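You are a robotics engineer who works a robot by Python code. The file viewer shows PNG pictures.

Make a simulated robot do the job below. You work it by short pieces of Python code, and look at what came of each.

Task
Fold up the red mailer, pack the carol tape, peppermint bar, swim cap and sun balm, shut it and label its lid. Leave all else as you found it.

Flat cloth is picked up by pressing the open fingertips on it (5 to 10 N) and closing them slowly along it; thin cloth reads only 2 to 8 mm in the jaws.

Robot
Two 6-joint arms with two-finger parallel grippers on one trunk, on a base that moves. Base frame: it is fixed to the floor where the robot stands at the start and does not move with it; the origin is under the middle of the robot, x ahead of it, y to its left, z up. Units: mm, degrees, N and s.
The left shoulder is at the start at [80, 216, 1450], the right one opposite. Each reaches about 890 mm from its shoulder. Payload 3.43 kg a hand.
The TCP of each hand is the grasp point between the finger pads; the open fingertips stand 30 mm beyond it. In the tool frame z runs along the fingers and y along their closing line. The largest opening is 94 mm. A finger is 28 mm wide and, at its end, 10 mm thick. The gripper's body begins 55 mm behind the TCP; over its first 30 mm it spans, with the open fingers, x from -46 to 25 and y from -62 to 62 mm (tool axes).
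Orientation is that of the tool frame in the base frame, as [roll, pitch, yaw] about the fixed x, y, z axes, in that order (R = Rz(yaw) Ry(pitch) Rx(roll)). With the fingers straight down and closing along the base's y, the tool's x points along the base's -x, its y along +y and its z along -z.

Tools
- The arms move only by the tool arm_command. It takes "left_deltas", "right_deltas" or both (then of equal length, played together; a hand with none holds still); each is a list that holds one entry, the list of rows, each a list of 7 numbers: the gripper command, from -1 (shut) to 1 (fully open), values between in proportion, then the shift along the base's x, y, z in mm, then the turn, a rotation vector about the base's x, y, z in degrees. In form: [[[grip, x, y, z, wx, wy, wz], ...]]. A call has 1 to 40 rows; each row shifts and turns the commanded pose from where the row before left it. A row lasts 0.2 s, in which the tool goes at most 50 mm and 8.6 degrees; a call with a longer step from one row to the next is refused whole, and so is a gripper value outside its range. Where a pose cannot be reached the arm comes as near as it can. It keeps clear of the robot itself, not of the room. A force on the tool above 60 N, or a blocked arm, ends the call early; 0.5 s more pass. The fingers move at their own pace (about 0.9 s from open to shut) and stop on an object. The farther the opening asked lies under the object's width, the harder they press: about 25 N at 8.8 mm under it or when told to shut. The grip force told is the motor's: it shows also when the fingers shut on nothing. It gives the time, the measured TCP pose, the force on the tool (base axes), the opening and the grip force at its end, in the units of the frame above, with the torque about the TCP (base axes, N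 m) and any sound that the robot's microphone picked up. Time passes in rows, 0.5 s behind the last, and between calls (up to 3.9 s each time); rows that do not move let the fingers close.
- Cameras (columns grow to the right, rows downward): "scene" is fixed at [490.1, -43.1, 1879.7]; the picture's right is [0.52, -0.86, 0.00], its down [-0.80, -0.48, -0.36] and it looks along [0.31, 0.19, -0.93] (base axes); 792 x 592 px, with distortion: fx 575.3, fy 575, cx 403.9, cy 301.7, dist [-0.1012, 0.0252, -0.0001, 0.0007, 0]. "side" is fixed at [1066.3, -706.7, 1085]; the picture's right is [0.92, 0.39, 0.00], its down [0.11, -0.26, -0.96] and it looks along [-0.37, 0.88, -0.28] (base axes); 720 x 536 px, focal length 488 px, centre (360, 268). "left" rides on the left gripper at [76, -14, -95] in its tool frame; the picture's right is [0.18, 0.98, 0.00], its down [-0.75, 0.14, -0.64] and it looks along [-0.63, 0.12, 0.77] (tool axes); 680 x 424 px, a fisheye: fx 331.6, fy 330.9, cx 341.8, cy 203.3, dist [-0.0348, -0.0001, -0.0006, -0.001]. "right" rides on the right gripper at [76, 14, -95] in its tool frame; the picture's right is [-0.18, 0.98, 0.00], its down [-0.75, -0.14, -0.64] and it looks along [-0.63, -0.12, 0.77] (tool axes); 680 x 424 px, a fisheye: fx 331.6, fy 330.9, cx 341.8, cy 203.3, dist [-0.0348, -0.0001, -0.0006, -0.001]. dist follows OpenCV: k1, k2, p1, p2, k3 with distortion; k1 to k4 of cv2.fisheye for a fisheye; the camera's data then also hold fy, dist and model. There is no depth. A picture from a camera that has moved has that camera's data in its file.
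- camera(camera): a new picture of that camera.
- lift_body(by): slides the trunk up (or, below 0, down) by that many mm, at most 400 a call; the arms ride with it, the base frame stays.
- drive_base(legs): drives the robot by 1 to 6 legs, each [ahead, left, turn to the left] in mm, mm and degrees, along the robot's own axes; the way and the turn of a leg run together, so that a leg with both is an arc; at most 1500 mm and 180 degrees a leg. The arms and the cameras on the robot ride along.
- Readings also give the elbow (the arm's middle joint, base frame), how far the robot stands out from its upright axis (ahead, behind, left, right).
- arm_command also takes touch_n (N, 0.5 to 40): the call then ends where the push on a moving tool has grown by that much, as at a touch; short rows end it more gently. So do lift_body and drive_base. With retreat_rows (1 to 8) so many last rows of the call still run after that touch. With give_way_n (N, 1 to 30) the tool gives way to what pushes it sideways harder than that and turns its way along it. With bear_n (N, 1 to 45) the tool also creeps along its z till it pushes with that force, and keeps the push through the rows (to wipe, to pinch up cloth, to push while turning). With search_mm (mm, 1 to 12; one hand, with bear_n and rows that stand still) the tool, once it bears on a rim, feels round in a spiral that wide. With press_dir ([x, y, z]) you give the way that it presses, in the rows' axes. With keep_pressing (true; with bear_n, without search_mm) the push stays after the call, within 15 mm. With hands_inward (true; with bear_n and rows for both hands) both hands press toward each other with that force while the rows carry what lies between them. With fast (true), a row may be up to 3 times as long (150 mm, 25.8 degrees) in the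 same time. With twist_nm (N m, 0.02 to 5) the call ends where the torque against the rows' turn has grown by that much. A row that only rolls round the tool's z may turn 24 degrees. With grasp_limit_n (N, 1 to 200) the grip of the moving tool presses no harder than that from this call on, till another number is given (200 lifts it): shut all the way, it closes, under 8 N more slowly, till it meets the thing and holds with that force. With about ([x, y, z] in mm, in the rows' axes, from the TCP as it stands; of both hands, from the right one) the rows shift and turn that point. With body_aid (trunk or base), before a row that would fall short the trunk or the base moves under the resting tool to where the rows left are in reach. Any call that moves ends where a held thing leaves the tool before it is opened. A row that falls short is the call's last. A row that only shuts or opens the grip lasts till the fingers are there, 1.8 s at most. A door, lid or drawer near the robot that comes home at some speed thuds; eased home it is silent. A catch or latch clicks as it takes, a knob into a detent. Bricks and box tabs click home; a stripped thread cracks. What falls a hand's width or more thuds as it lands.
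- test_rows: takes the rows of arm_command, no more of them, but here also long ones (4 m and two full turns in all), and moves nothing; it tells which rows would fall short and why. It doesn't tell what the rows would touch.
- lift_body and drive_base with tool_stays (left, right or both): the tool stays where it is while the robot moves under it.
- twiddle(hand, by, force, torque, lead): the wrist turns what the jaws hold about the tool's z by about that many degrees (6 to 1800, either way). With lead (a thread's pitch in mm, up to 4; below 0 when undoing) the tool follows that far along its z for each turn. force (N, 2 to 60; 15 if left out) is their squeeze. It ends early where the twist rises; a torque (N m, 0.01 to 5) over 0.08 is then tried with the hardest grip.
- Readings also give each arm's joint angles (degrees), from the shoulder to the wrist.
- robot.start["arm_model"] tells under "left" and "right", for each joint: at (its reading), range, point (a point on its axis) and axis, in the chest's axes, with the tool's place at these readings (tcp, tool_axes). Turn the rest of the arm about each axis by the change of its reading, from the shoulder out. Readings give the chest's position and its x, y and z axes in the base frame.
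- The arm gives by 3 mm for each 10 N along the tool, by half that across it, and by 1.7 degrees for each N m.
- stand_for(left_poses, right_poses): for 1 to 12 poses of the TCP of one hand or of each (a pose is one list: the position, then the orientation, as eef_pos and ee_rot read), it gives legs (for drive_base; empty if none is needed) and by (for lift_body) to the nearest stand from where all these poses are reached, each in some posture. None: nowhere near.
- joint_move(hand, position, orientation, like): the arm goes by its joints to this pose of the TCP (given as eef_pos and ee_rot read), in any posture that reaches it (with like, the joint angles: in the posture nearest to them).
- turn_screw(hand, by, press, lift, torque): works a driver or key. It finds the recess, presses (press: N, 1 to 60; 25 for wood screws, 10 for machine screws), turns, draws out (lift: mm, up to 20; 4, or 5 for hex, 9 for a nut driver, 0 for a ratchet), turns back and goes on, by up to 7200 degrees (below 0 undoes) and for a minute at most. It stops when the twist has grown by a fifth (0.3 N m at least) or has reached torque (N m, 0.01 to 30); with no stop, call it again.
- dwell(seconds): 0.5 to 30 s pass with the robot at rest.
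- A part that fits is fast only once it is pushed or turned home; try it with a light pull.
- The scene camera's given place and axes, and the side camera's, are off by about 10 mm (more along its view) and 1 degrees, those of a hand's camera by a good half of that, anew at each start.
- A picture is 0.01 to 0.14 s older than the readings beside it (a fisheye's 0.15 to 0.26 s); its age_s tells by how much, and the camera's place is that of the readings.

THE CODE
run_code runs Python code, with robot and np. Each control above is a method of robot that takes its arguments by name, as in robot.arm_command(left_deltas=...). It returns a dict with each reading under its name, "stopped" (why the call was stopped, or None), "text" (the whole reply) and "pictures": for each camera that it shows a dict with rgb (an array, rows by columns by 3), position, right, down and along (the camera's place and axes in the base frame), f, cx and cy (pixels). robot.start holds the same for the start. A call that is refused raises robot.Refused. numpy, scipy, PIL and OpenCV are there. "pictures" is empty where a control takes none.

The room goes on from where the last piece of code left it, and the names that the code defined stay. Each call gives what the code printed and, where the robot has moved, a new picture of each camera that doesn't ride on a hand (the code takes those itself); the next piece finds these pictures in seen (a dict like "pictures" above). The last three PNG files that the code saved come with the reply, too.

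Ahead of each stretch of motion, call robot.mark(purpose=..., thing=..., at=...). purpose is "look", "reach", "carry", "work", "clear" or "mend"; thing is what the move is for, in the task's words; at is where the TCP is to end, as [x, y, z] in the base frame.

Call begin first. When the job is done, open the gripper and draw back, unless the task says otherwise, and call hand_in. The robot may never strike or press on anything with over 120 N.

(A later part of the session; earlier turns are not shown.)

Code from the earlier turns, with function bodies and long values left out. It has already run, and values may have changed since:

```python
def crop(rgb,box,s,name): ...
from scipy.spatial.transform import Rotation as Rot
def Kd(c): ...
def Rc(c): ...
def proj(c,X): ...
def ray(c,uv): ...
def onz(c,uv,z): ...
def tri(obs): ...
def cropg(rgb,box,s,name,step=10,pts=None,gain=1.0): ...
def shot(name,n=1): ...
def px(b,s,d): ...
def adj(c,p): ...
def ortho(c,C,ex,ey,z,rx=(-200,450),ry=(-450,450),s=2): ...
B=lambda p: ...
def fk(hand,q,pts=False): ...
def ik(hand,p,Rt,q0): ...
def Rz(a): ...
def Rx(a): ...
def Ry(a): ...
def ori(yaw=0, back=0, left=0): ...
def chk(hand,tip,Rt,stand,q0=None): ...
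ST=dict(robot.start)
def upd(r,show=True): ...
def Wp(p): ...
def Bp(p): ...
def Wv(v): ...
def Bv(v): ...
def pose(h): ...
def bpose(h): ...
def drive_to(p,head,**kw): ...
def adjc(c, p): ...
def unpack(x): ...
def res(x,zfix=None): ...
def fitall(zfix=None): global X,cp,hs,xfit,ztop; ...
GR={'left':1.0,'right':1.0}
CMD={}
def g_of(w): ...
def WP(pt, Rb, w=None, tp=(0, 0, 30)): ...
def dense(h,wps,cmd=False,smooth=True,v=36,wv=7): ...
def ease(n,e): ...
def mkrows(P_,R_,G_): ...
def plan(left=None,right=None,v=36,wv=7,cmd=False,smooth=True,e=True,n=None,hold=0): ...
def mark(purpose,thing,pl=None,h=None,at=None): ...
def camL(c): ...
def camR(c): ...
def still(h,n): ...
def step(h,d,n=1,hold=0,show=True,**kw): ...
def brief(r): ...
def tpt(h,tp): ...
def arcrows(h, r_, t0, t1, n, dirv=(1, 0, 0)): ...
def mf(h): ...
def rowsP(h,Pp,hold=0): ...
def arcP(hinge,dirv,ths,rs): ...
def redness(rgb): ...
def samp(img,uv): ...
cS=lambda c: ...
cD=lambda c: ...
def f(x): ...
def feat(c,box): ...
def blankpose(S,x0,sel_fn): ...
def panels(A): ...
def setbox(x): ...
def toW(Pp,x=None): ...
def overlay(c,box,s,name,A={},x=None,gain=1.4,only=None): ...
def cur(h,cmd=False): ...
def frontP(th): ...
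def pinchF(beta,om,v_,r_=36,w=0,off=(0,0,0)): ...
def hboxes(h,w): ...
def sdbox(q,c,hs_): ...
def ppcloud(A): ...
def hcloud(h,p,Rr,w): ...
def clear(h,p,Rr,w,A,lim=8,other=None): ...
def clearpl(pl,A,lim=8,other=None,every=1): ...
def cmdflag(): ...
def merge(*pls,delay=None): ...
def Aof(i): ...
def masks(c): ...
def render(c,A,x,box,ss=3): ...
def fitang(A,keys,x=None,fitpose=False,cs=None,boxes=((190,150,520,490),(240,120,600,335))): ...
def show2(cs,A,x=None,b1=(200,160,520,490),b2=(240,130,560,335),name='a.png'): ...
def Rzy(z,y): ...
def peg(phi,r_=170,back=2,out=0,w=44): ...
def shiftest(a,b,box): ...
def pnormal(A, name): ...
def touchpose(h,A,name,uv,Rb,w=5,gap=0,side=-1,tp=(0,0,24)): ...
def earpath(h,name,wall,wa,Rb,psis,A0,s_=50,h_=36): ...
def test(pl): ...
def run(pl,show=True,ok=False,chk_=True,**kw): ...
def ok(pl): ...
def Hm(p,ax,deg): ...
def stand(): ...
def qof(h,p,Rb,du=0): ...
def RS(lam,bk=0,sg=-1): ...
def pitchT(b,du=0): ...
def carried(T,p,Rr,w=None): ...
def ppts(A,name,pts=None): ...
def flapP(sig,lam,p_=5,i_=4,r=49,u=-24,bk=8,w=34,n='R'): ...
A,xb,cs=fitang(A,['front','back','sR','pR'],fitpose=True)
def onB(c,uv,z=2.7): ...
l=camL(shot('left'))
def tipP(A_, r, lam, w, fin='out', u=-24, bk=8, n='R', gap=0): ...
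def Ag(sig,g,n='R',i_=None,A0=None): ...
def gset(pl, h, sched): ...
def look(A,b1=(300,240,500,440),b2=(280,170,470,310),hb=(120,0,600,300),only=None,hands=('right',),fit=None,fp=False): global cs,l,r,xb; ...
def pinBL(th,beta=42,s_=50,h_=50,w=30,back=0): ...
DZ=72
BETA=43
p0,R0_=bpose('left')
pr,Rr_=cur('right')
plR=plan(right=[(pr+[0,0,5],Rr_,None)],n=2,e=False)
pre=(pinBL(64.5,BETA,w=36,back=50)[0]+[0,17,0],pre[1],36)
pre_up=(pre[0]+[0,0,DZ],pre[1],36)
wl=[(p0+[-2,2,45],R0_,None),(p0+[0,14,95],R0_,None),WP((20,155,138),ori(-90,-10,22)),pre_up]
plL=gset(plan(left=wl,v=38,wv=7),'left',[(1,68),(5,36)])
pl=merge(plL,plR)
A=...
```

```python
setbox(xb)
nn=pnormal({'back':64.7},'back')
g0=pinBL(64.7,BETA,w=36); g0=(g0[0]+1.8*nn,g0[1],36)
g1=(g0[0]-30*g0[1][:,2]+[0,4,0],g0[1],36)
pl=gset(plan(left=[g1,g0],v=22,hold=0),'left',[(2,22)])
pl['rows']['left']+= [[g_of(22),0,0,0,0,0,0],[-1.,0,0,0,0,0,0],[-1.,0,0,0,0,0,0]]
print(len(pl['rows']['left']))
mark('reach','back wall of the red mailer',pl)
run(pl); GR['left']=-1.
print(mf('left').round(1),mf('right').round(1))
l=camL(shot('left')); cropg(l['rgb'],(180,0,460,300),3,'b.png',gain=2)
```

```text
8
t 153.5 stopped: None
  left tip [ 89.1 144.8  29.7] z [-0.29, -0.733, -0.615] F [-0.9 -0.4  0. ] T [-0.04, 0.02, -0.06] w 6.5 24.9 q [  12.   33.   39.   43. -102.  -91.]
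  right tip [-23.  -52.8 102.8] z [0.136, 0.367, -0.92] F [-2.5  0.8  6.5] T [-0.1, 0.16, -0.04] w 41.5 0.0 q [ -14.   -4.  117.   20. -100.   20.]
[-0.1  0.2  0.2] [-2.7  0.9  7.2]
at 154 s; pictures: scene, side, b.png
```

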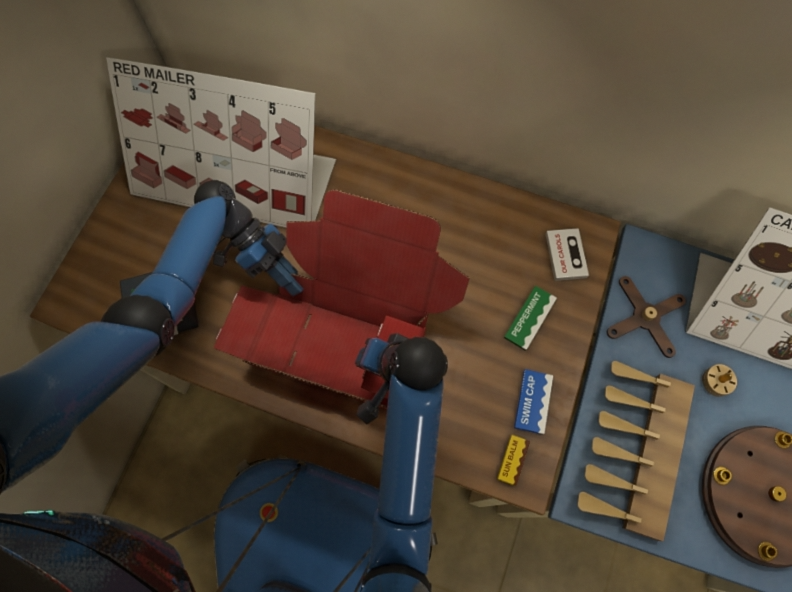

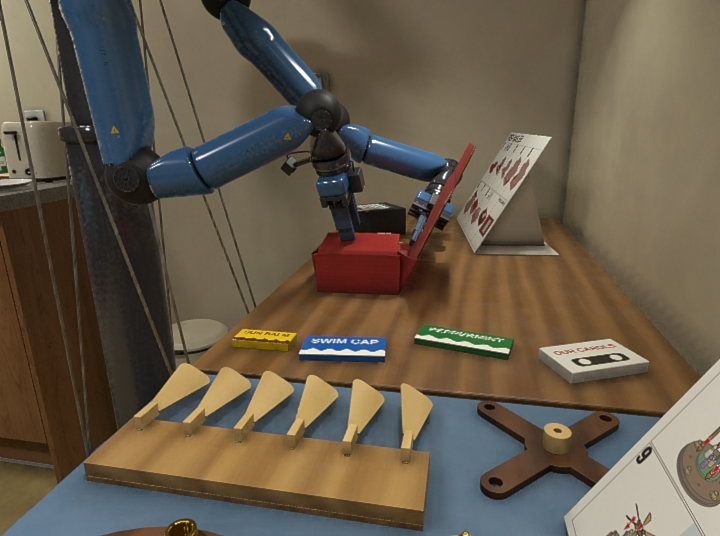

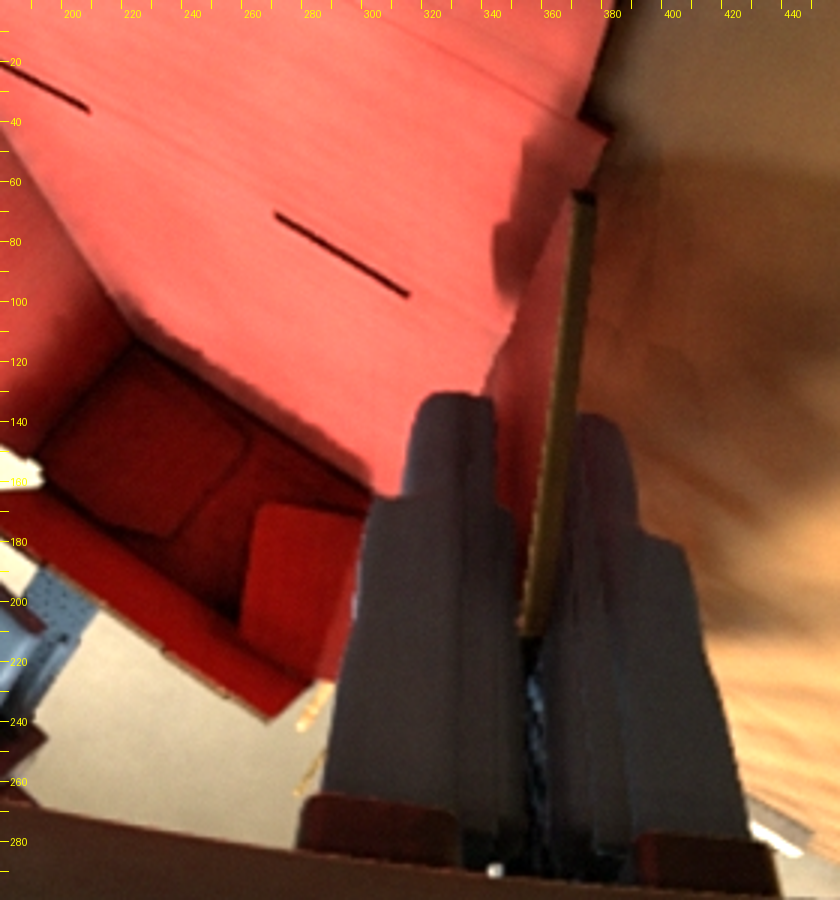

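```python
def about(p,Rb,c,Rr,w=None): c=np.array(c,float); return (c+Rr@(p-c),Rr@Rb,w)
p0,R0_=cur('left')
wl=[about(p0,R0_,(75.5,0,2),Ry(-d)) for d in(6,12,18,24.5)]
plL=plan(left=wl,wv=4.5,hold=2)
pr,Rr_=cur('right'); plR=plan(right=[(pr+[-.5,0,2],Rr_,None)],n=1,e=False)
pl=merge(plL,plR,delay={'left':1})
mark('work','back wall of the red mailer',pl,'left')
run(pl)
print(mf('left').round(1),mf('right').round(1),tpt('right',(0,-21,30)).round(1))
A.update(back=88,eBR=90)
A=look(A,b1=(230,200,500,440),b2=(260,110,480,310),fit=['back','front'],fp=True,hands=('left','right'),hb=(40,0,640,330))
```

```text
t 155.6 stopped: None
  left tip [ 77.2 143.9  32.7] z [-0.009, -0.731, -0.682] F [ 0.  -0.7  4.3] T [0.06, 0.08, -0.01] w 6.6 25.3 q [  13.   15.   72.   46.  -97. -100.]
  right tip [-22.9 -53.5 102.5] z [0.141, 0.367, -0.92] F [0.3 0.4 2.1] T [-0.07, 0.02, -0.01] w 42.2 0.1 q [ -14.   -4.  118.   20. -100.   20.]
[-0.2  0.2  3. ] [ 0.8 -0.1  2.6] [-23.1 -73.   94.7]
{'back': 89.0, 'front': 86.7} [-26.8, 11.5, 1.4]
at 156 s; pictures: scene, side, a.png, b.png, c.png
```

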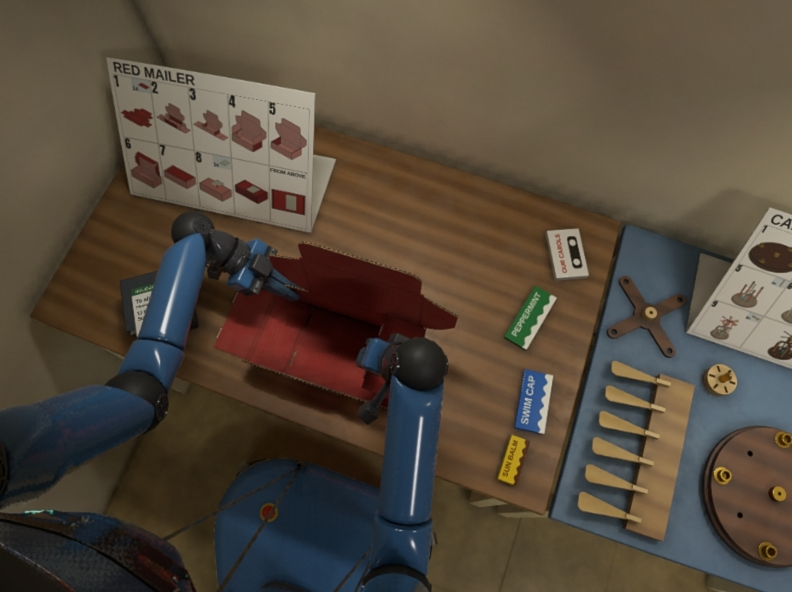

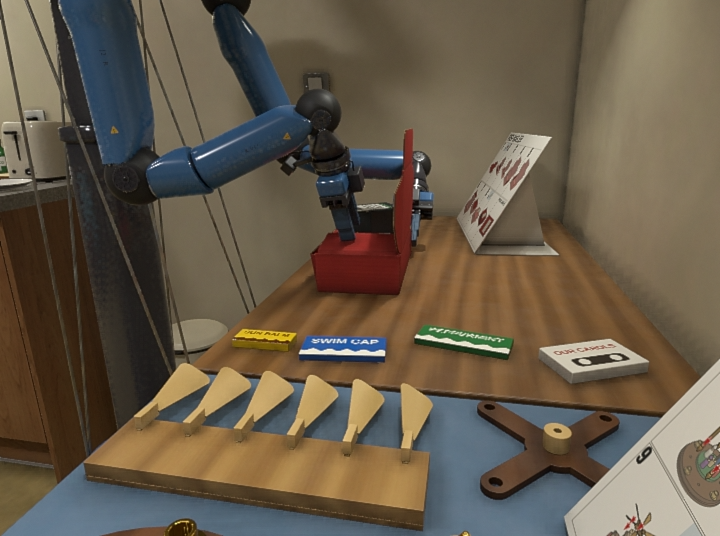

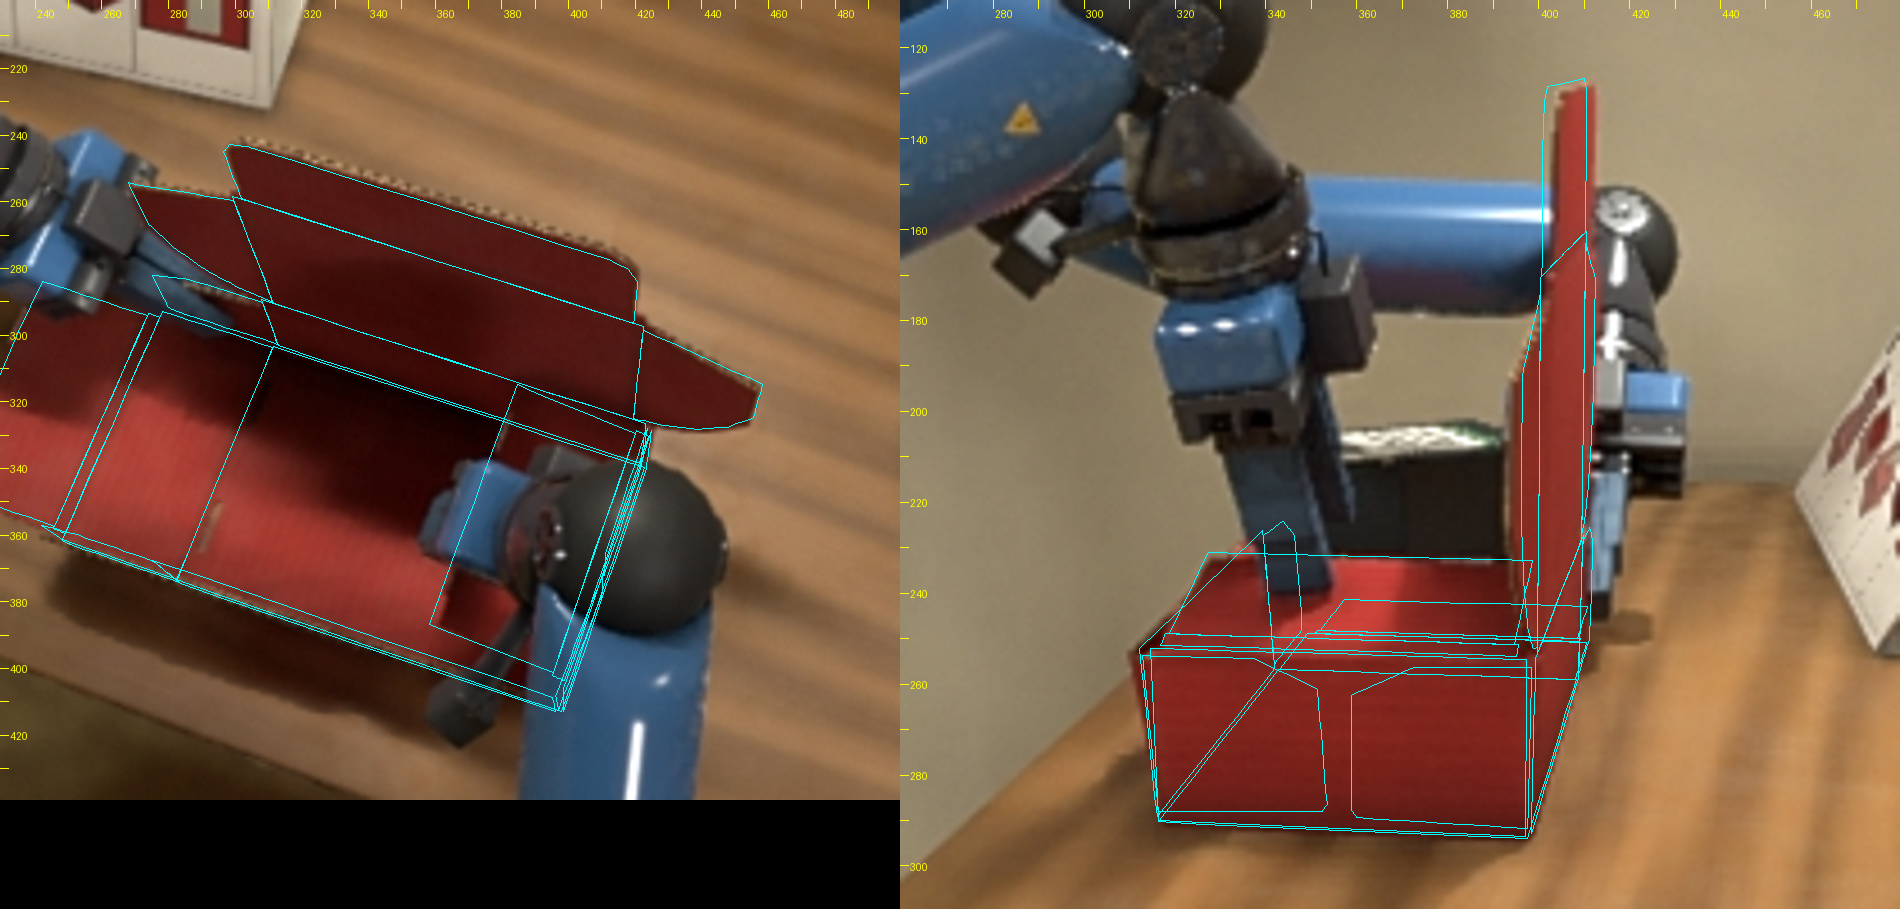

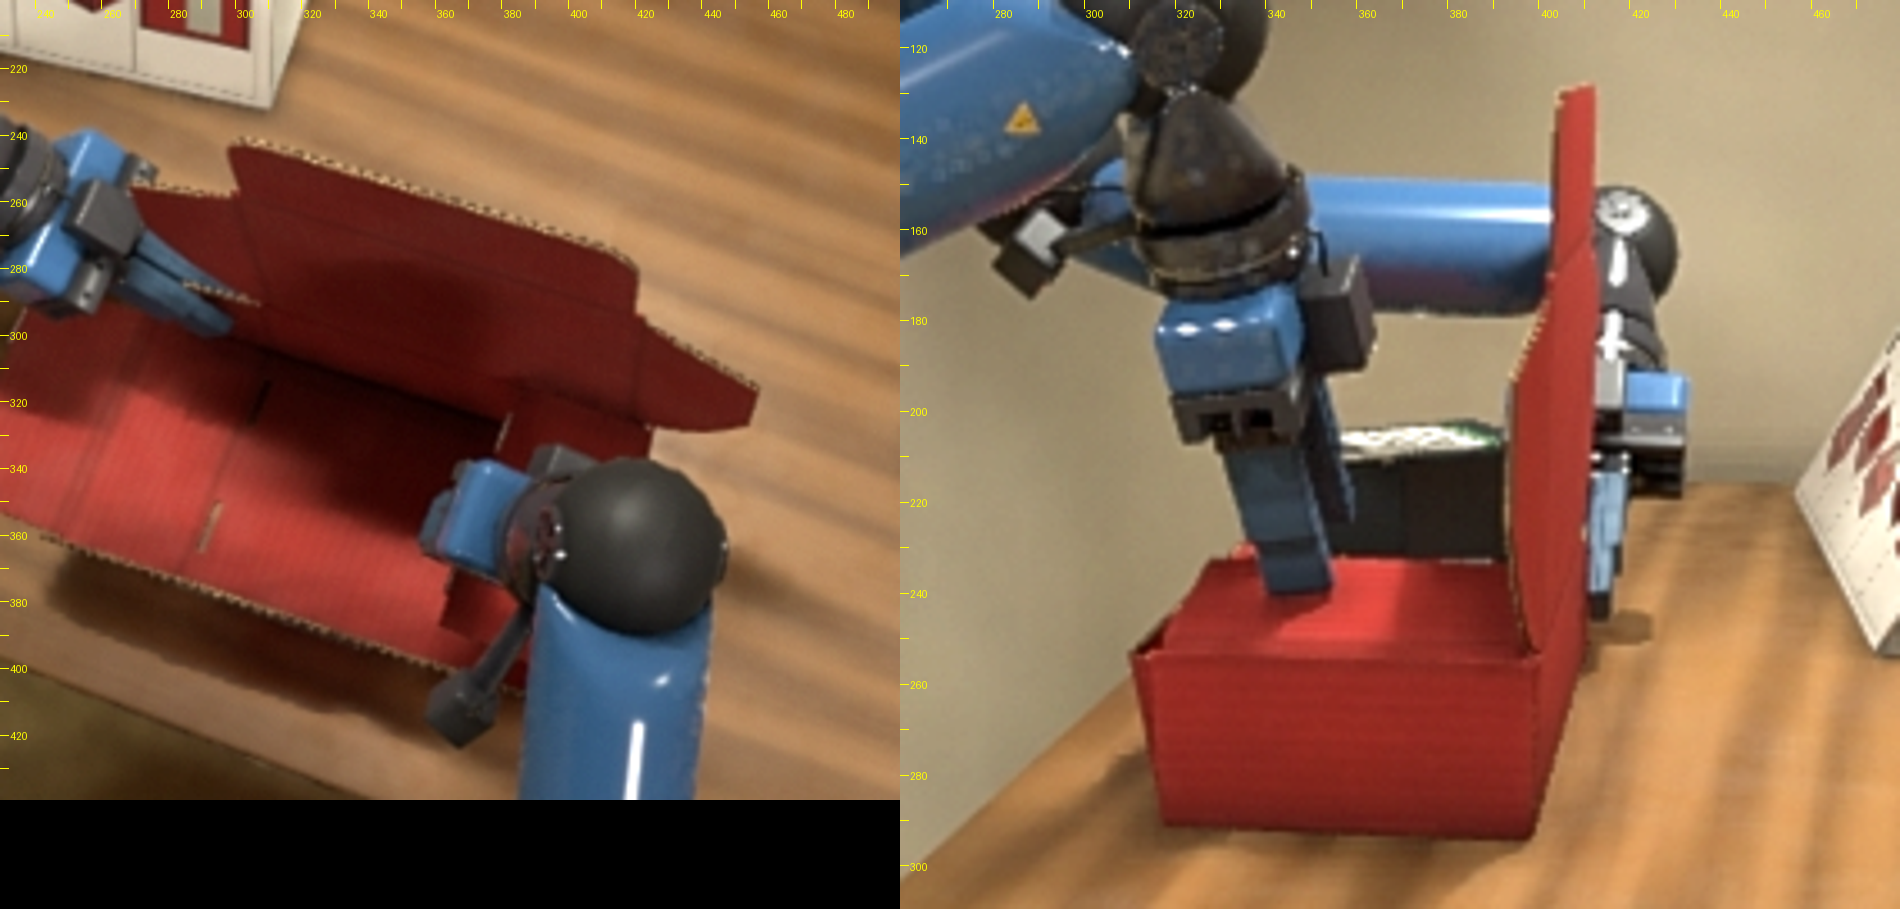

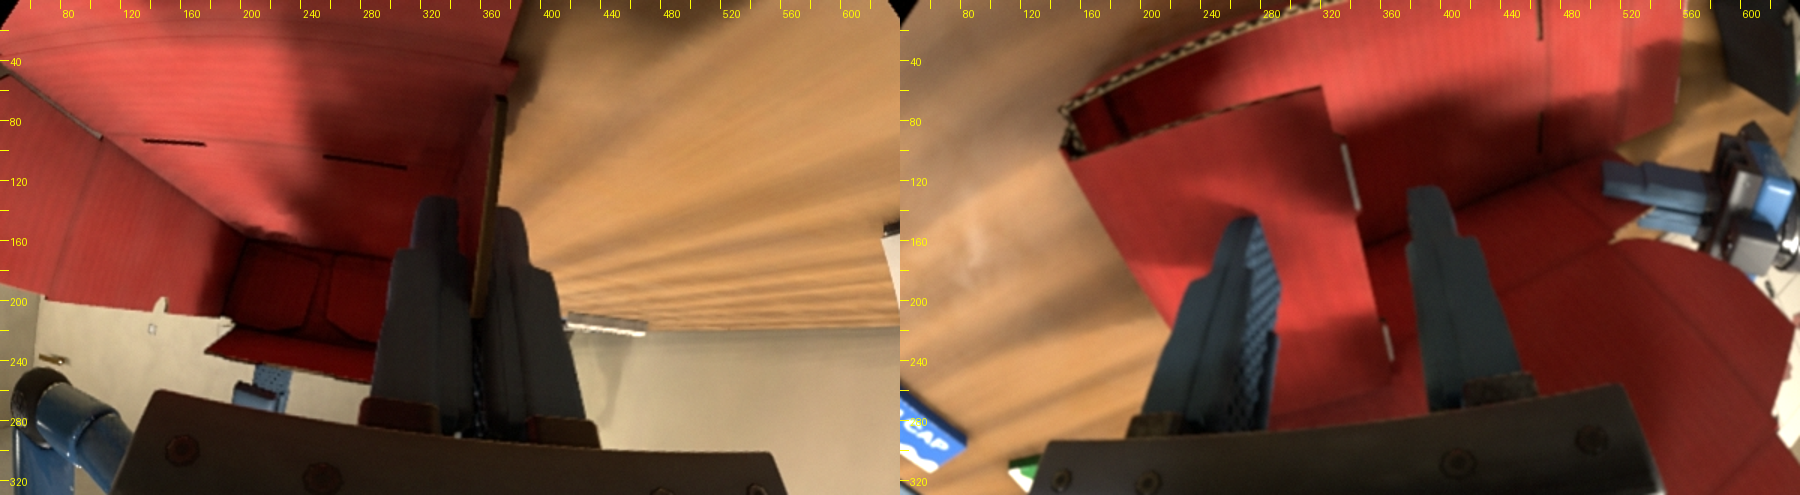

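```python
A['front']=83.5
po=tpt('right',(0,-21,30)); print(po.round(1))
def WO(p,lam,bk,w,sg=-1): return WP(p,RS(lam,bk,sg),w,(0,sg*w/2,30))    # by the outer finger's pad edge
def WI(p,lam,bk,w,sg=-1): return WP(p,RS(lam,bk,sg),w,(0,-sg*w/2,30))   # by the inner finger's pad edge
h1=WO(po+[0,-1,-1.5],22,8,14)
pl1=plan(right=[h1],n=3,e=False,smooth=False)
P1=pl1['sm']['right']
pi_=np.array([-23,-61,92.5])
h2=WI(pi_+[0,0,2.5],11,4,14); h3=WI(pi_,0,0,14); h4=WI(pi_,0,0,76)
print((h1[0]+h1[1]@[0,7,30]).round(1))
def seqrows(h,steps):
    # steps: [(waypoint, rows)], straight lines between them; the opening changes evenly
    p,Rb=cur(h); Ps=[p];Rs=[Rb];Gs=[GR[h]]
    for (p1,R1,w1),n in steps:
        p0,R0,g0=Ps[-1],Rs[-1],Gs[-1]; g1=g0 if w1 is None else (-1. if w1<=0 else g_of(w1)); rv=Rot.from_matrix(R1@R0.T).as_rotvec()
        for i in range(1,n+1):
            Ps.append(p0+(p1-p0)*i/n); Rs.append(Rot.from_rotvec(rv*i/n).as_matrix()@R0); Gs.append(g0+(g1-g0)*i/n)
    Ps,Rs,Gs=np.array(Ps),np.array(Rs),np.array(Gs)
    return dict(rows={h:mkrows(Ps,Rs,Gs)},sm={h:(Ps,Rs,Gs)})
pl=seqrows('right',[(h1,3),(h2,2),(h3,2),(h4,5),(h4,2)])
clearpl(pl,Ag(90,78),6); print(ok(pl))
```

```text
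[-23.1 -73.   94.7]
[-23.1 -61.   98.5]
right 0 [-23. -53. 103.] [(2, 'tip-', 'iR')]
right 1 [-23. -58. 100.] [(1, 'tip-', 'iR')]
right 2 [-23. -63.  98.] [(1, 'tip-', 'iR')]
right 3 [-23. -67.  96.] [(1, 'tip-', 'iR')]
right 4 [-23. -68.  95.] [(1, 'tip-', 'iR')]
right 5 [-23. -68.  94.] [(2, 'tip+', 'iR')]
right 6 [-23. -68.  93.] [(0, 'tip+', 'iR')]
right 7 [-23. -68.  92.] [(-1, 'tip+', 'iR')]
right 8 [-23. -74.  92.] [(-1, 'tip+', 'iR')]
right 9 [-23. -80.  92.] [(-1, 'tip+', 'iR')]
right 10 [-23. -87.  92.] [(-1, 'tip+', 'iR')]
right 11 [-23. -93.  92.] [(-1, 'tip+', 'iR')]
right 12 [-23. -99.  92.] [(-1, 'tip+', 'iR')]
right 13 [-23. -99.  92.] [(-1, 'tip+', 'iR')]
right 14 [-23. -99.  92.] [(-1, 'tip+', 'iR')]
True
at 156 s; pictures: scene, side
```

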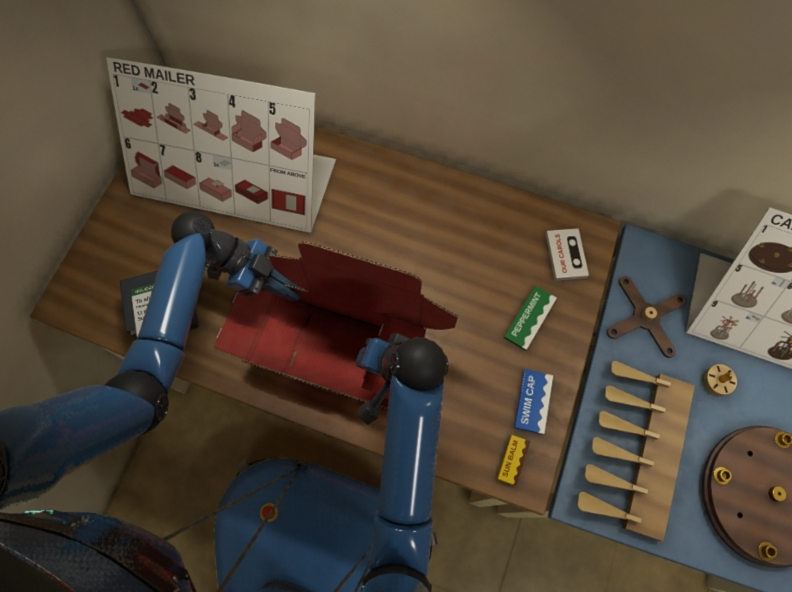

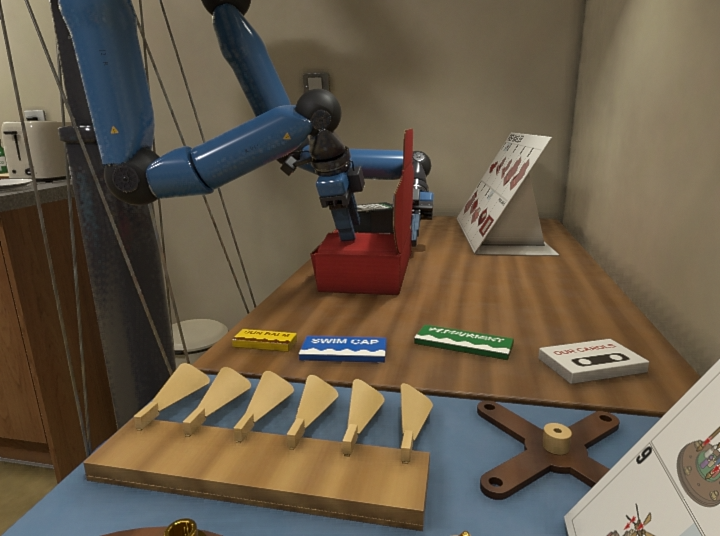

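```python
h4=WI(pi_+[0,0,-4],0,0,76)
pl=seqrows('right',[(h1,3),(h2,2),(h3,2),(h4,5),(h4,1)])
mark('work','right inner wall of the red mailer',pl)
run(pl)
print(mf('left').round(1),Bv(ST['right_ft_force']).round(1),tpt('right',(0,38,30)).round(1),tpt('right',(0,-38,30)).round(1))
A=Ag(90,81)
A=look(A,b1=(230,200,500,440),b2=(260,110,480,310),hb=(100,0,600,300),only=['base','front','back','sR','pR','iR'])
```

```text
t 158.5 stopped: None
  left tip [ 77.3 144.2  32.7] z [-0.005, -0.73, -0.683] F [-0.3 -1.4  4.6] T [0.22, 0.04, 0.0] w 6.6 25.7 q [  13.   15.   72.   46.  -97. -100.]
  right tip [-22.5 -97.7  88.9] z [-0.0, 0.01, -1.0] F [-0.1  1.5  2.1] T [0.11, 0.02, 0.06] w 75.9 0.5 q [ -19.    3.  111.    1. -114.   17.]
[-0.2  0.2  3. ] [-0.1  1.5  2.1] [-22.6 -59.7  89.3] [ -22.4 -135.7   88.5]
at 159 s; pictures: scene, side, a.png, b.png, c.png
```

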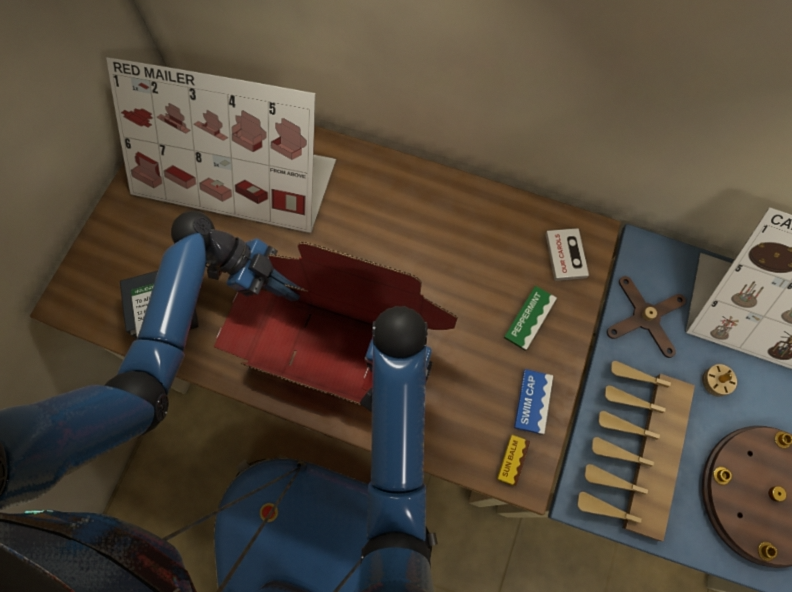

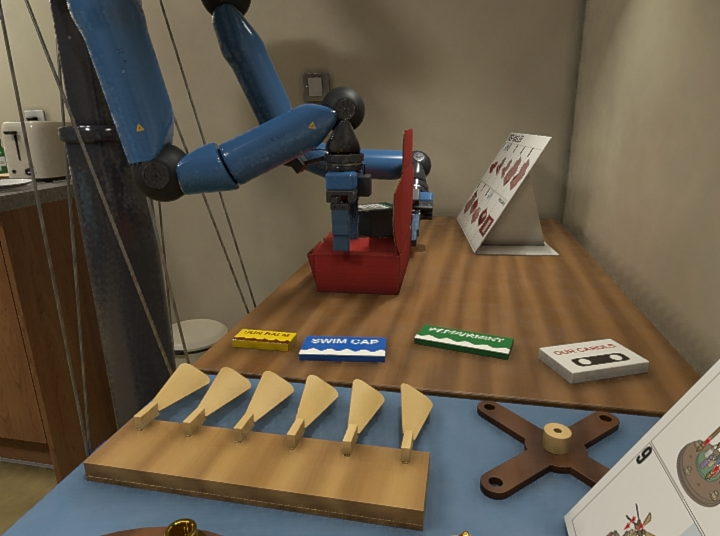

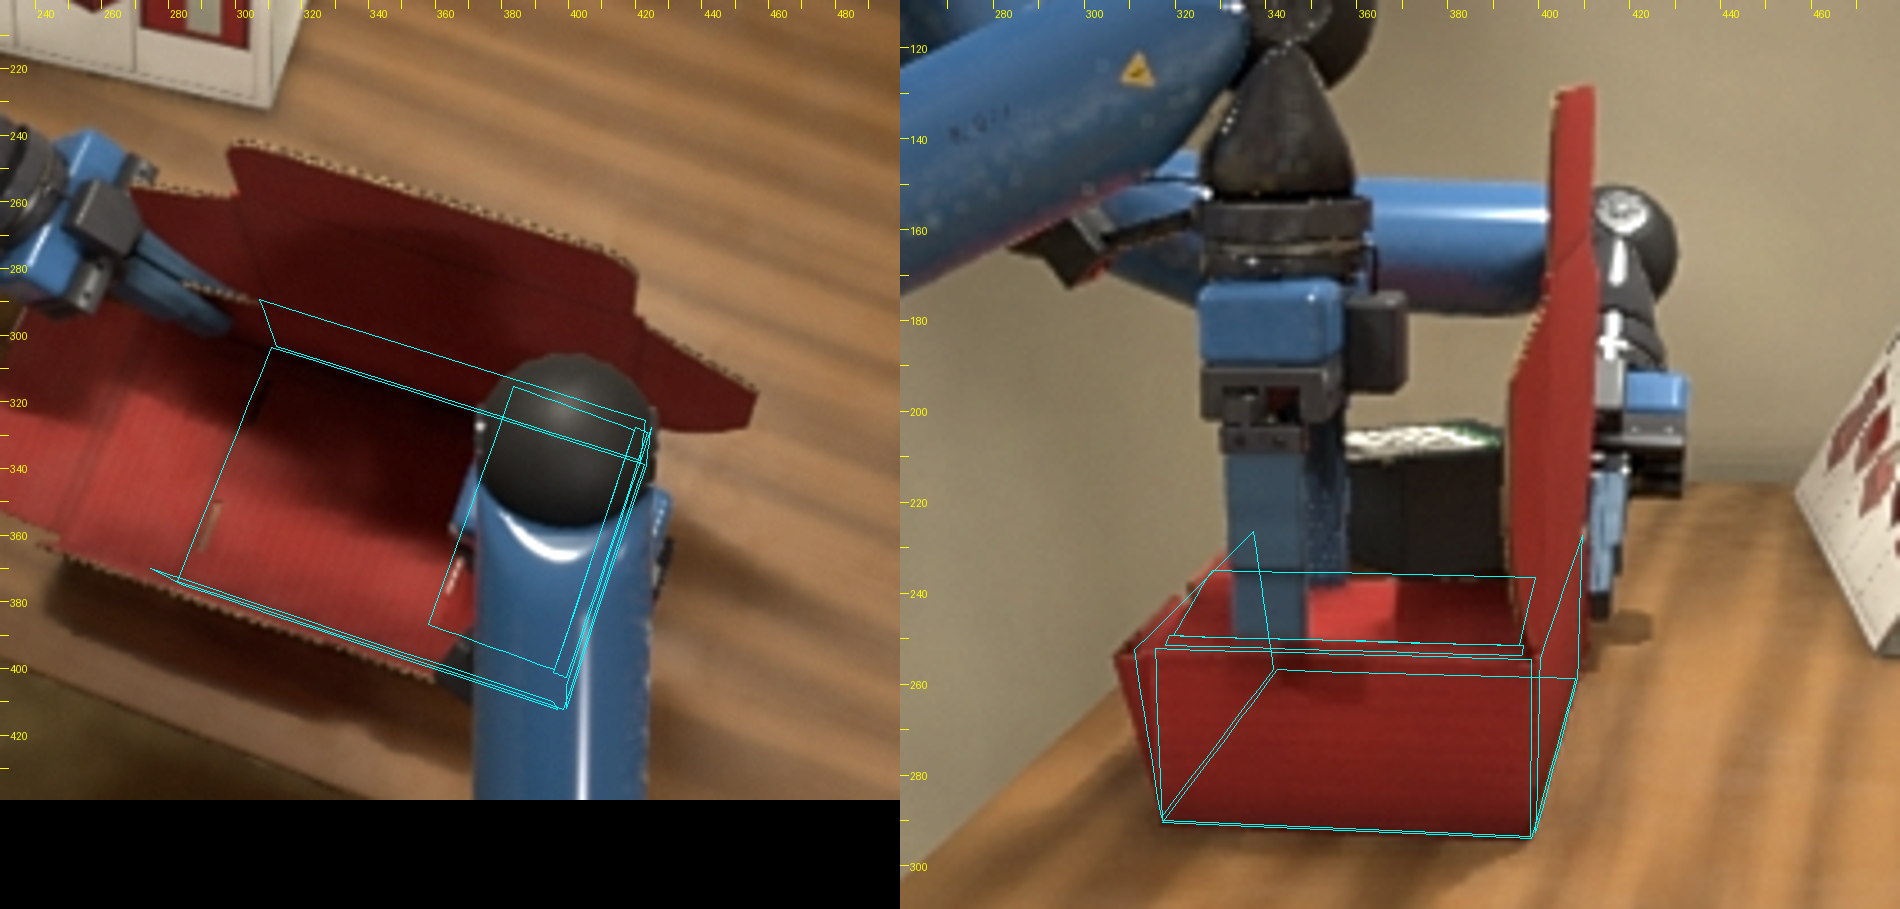

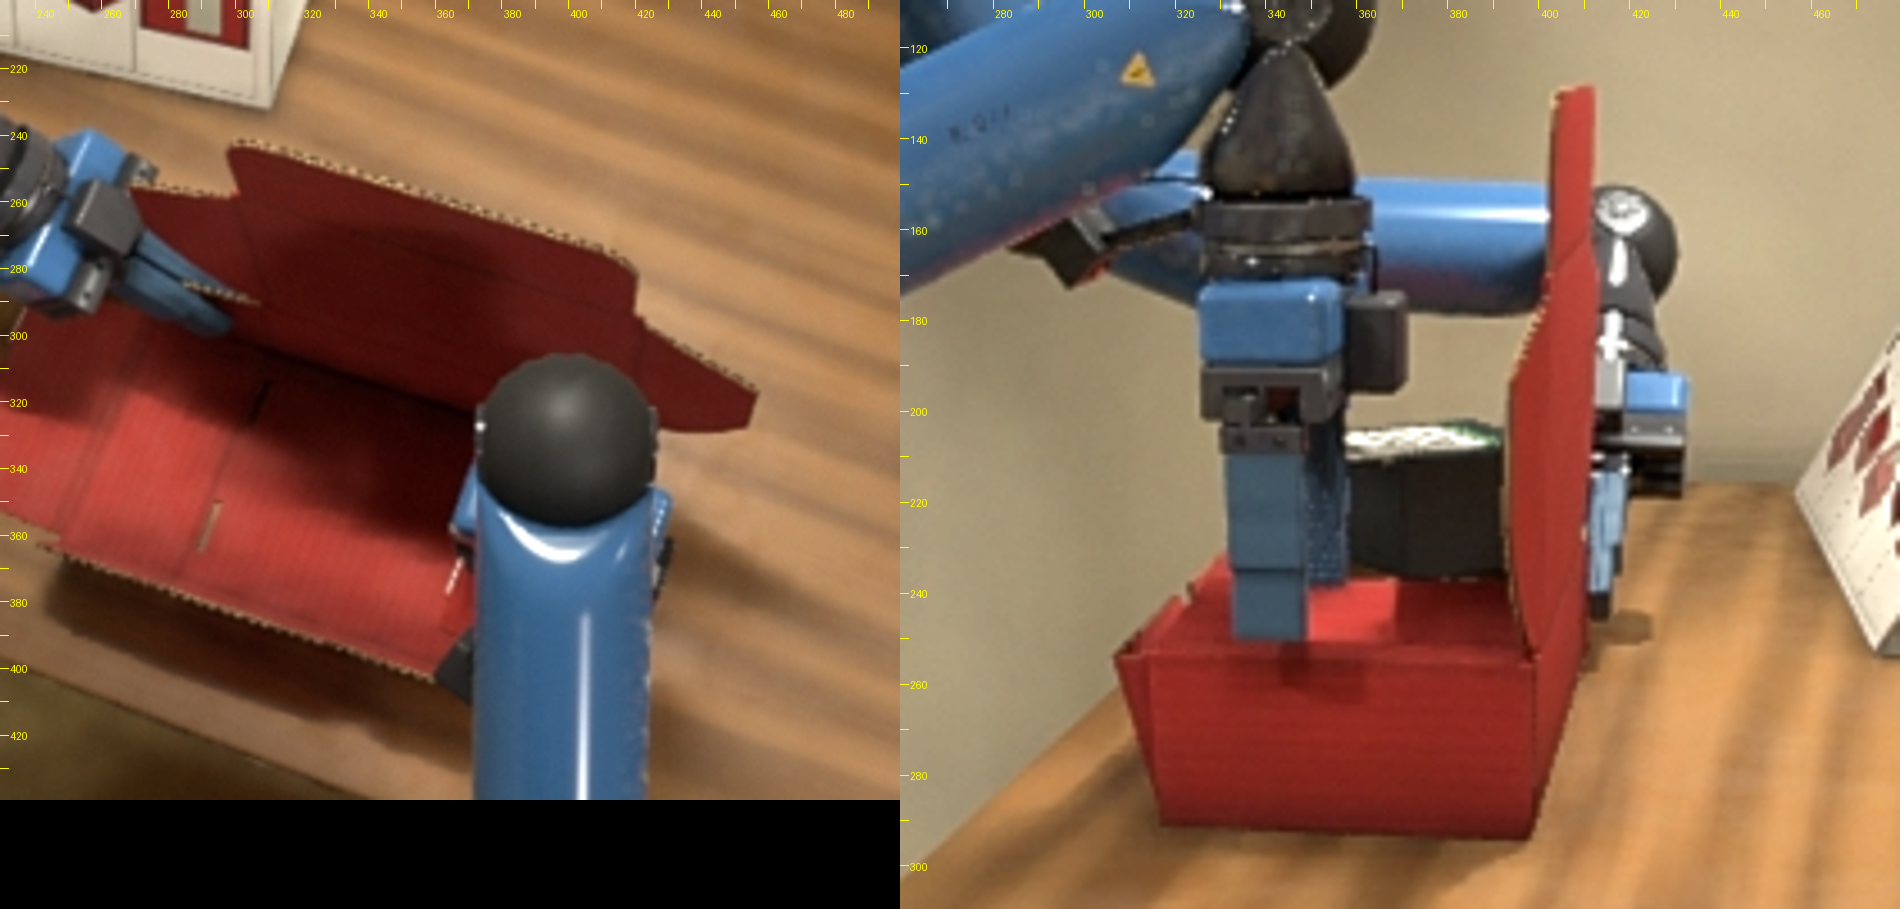

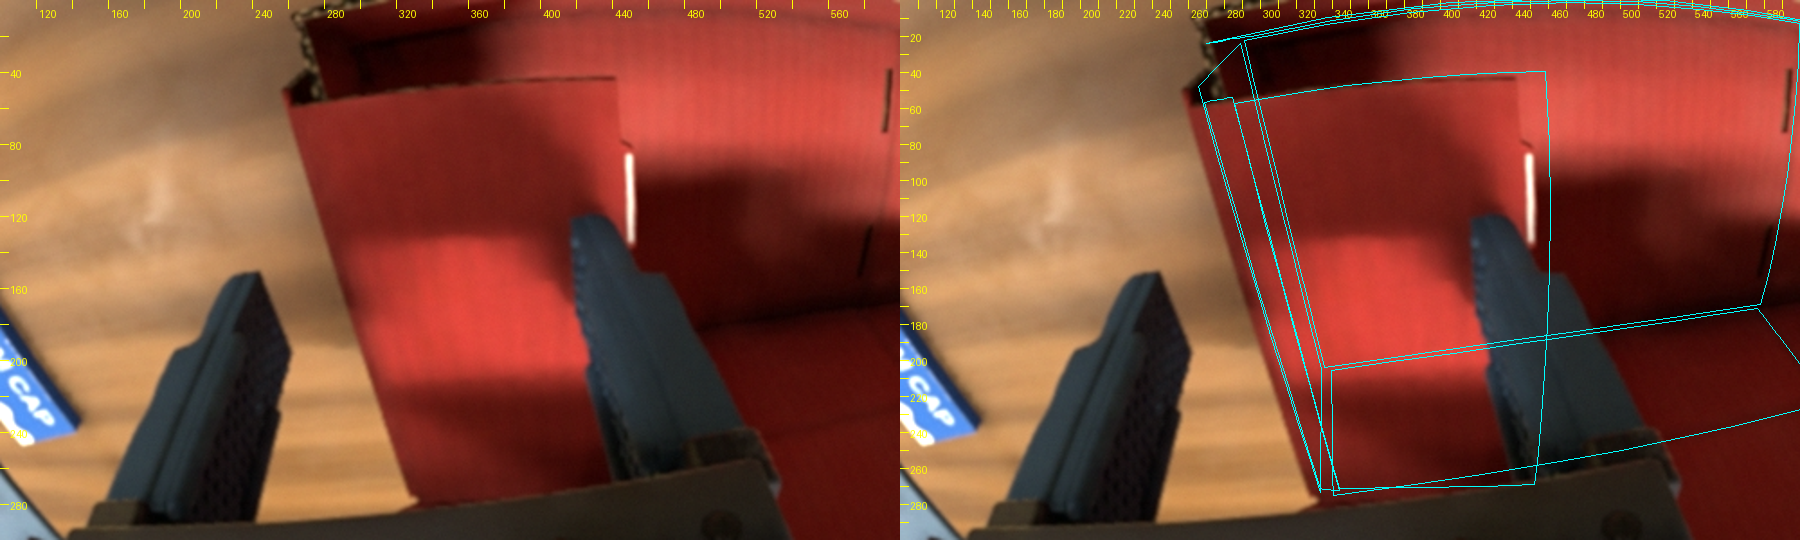

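```python
def foldP(g,r_,vout,n='R',u=-23,i_=None):
    sg=-1 if n=='R' else 1
    i_=(8 if g<138 else g-130) if i_ is None else i_
    p,Rb,_=tipP(Ag(90,g,n,i_),r_,0,40,'in',u=u,bk=0,n=n); e=p+Rb@[0,-sg*20,30]
    w=sg*(sg*vout-e[1]); return WI(e,0,0,w,sg),e
seq=[(98,52,136),(114,52,133),(128,52,130),(140,53,129),(150,54,128)]
st_=[]
for s_ in seq:
    w_,e=foldP(*s_); st_.append((w_,2)); print(s_,e.round(1),round(w_[2],1))
pl=seqrows('right',st_+[(st_[-1][0],2)])
print([round((x[0]+1)*47,1) for x in pl['rows']['right']])
gset(pl,'right',[(0,76),(3,72),(4,67),(5,63)]+[(i,(pl['rows']['right'][i][0]+1)*47) for i in range(6,12)])
print([round((x[0]+1)*47,1) for x in pl['rows']['right']],ok(pl))
```

```text
(98, 52, 136) [-23.  -59.1  71.5] 76.9
(114, 52, 133) [-23.  -62.7  55.4] 70.3
(128, 52, 130) [-23.  -69.4  42.5] 60.6
(140, 53, 129) [-23.  -76.7  32.4] 52.3
(150, 54, 128) [-23.  -83.5  25.9] 44.5
[76.4, 76.9, 73.6, 70.3, 65.4, 60.6, 56.4, 52.3, 48.4, 44.5, 44.5, 44.5]
[76.0, 76.0, 76.0, 72.0, 67.0, 63.0, 56.4, 52.3, 48.4, 44.5, 44.5, 44.5] True
at 159 s; pictures: scene, side
```

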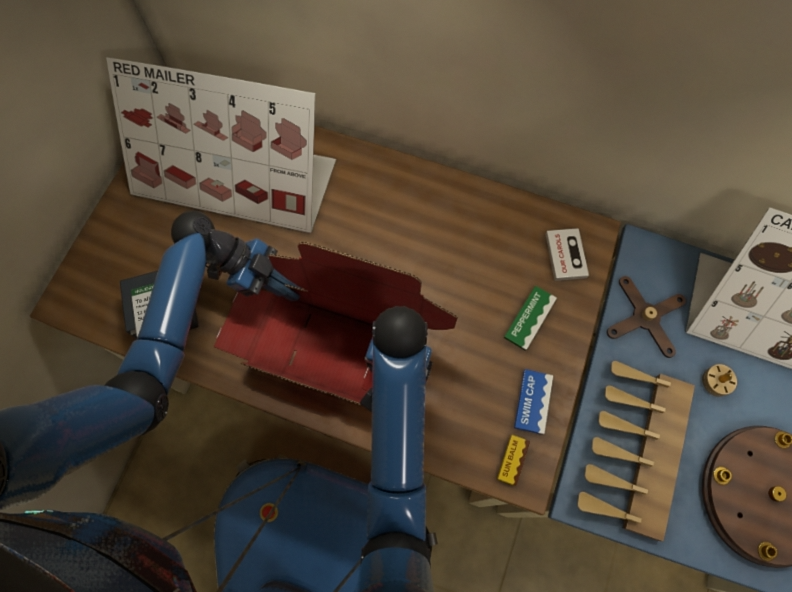

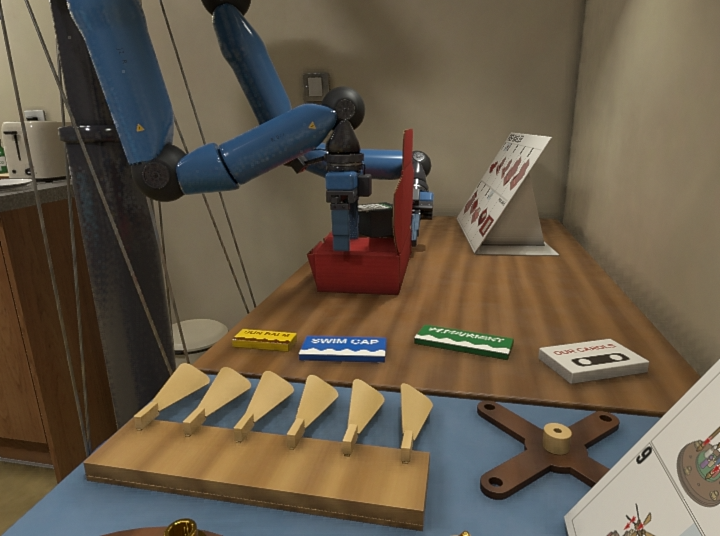

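```python
mark('work','right inner wall of the red mailer',pl)
r_=run(pl,touch_n=14)
print(mf('left').round(1),mf('right').round(1),tpt('right',(0,ST['right_grip_width']/2,30)).round(1),[k for k in r_ if 'sound' in k or 'hear' in k])
A=Ag(90,150,i_=30); A['front']=82
A=look(A,b1=(230,200,500,440),b2=(260,160,480,310),hb=(100,0,600,300),only=['base','front','back','sR','pR','iR'],hands=('left','right'))
```

```text
t 160.3 stopped: stopped in row 4 (right hand): the force on the tool changed by as much as was asked; the commanded pose now lies on the row's line, as far along as the tool got
  left tip [ 77.4 144.1  32.7] z [-0.008, -0.73, -0.683] F [-0.5 -0.5  1.7] T [0.07, 0.09, -0.05] w 6.5 24.8 q [ 13.  15.  72.  46. -97. -99.]
  right tip [-22.2 -96.9  70.5] z [0.002, 0.014, -1.0] F [ 0.1 -1.5  4. ] T [0.1, -0.02, -0.01] w 76.7 1.1 q [ -19.    2.  109.    1. -111.   17.]
[-0.2  0.2  3. ] [ 0.8 -0.1  2.6] [-22.2 -58.5  71. ] []
at 161 s; pictures: scene, side, a.png, b.png, c.png
```

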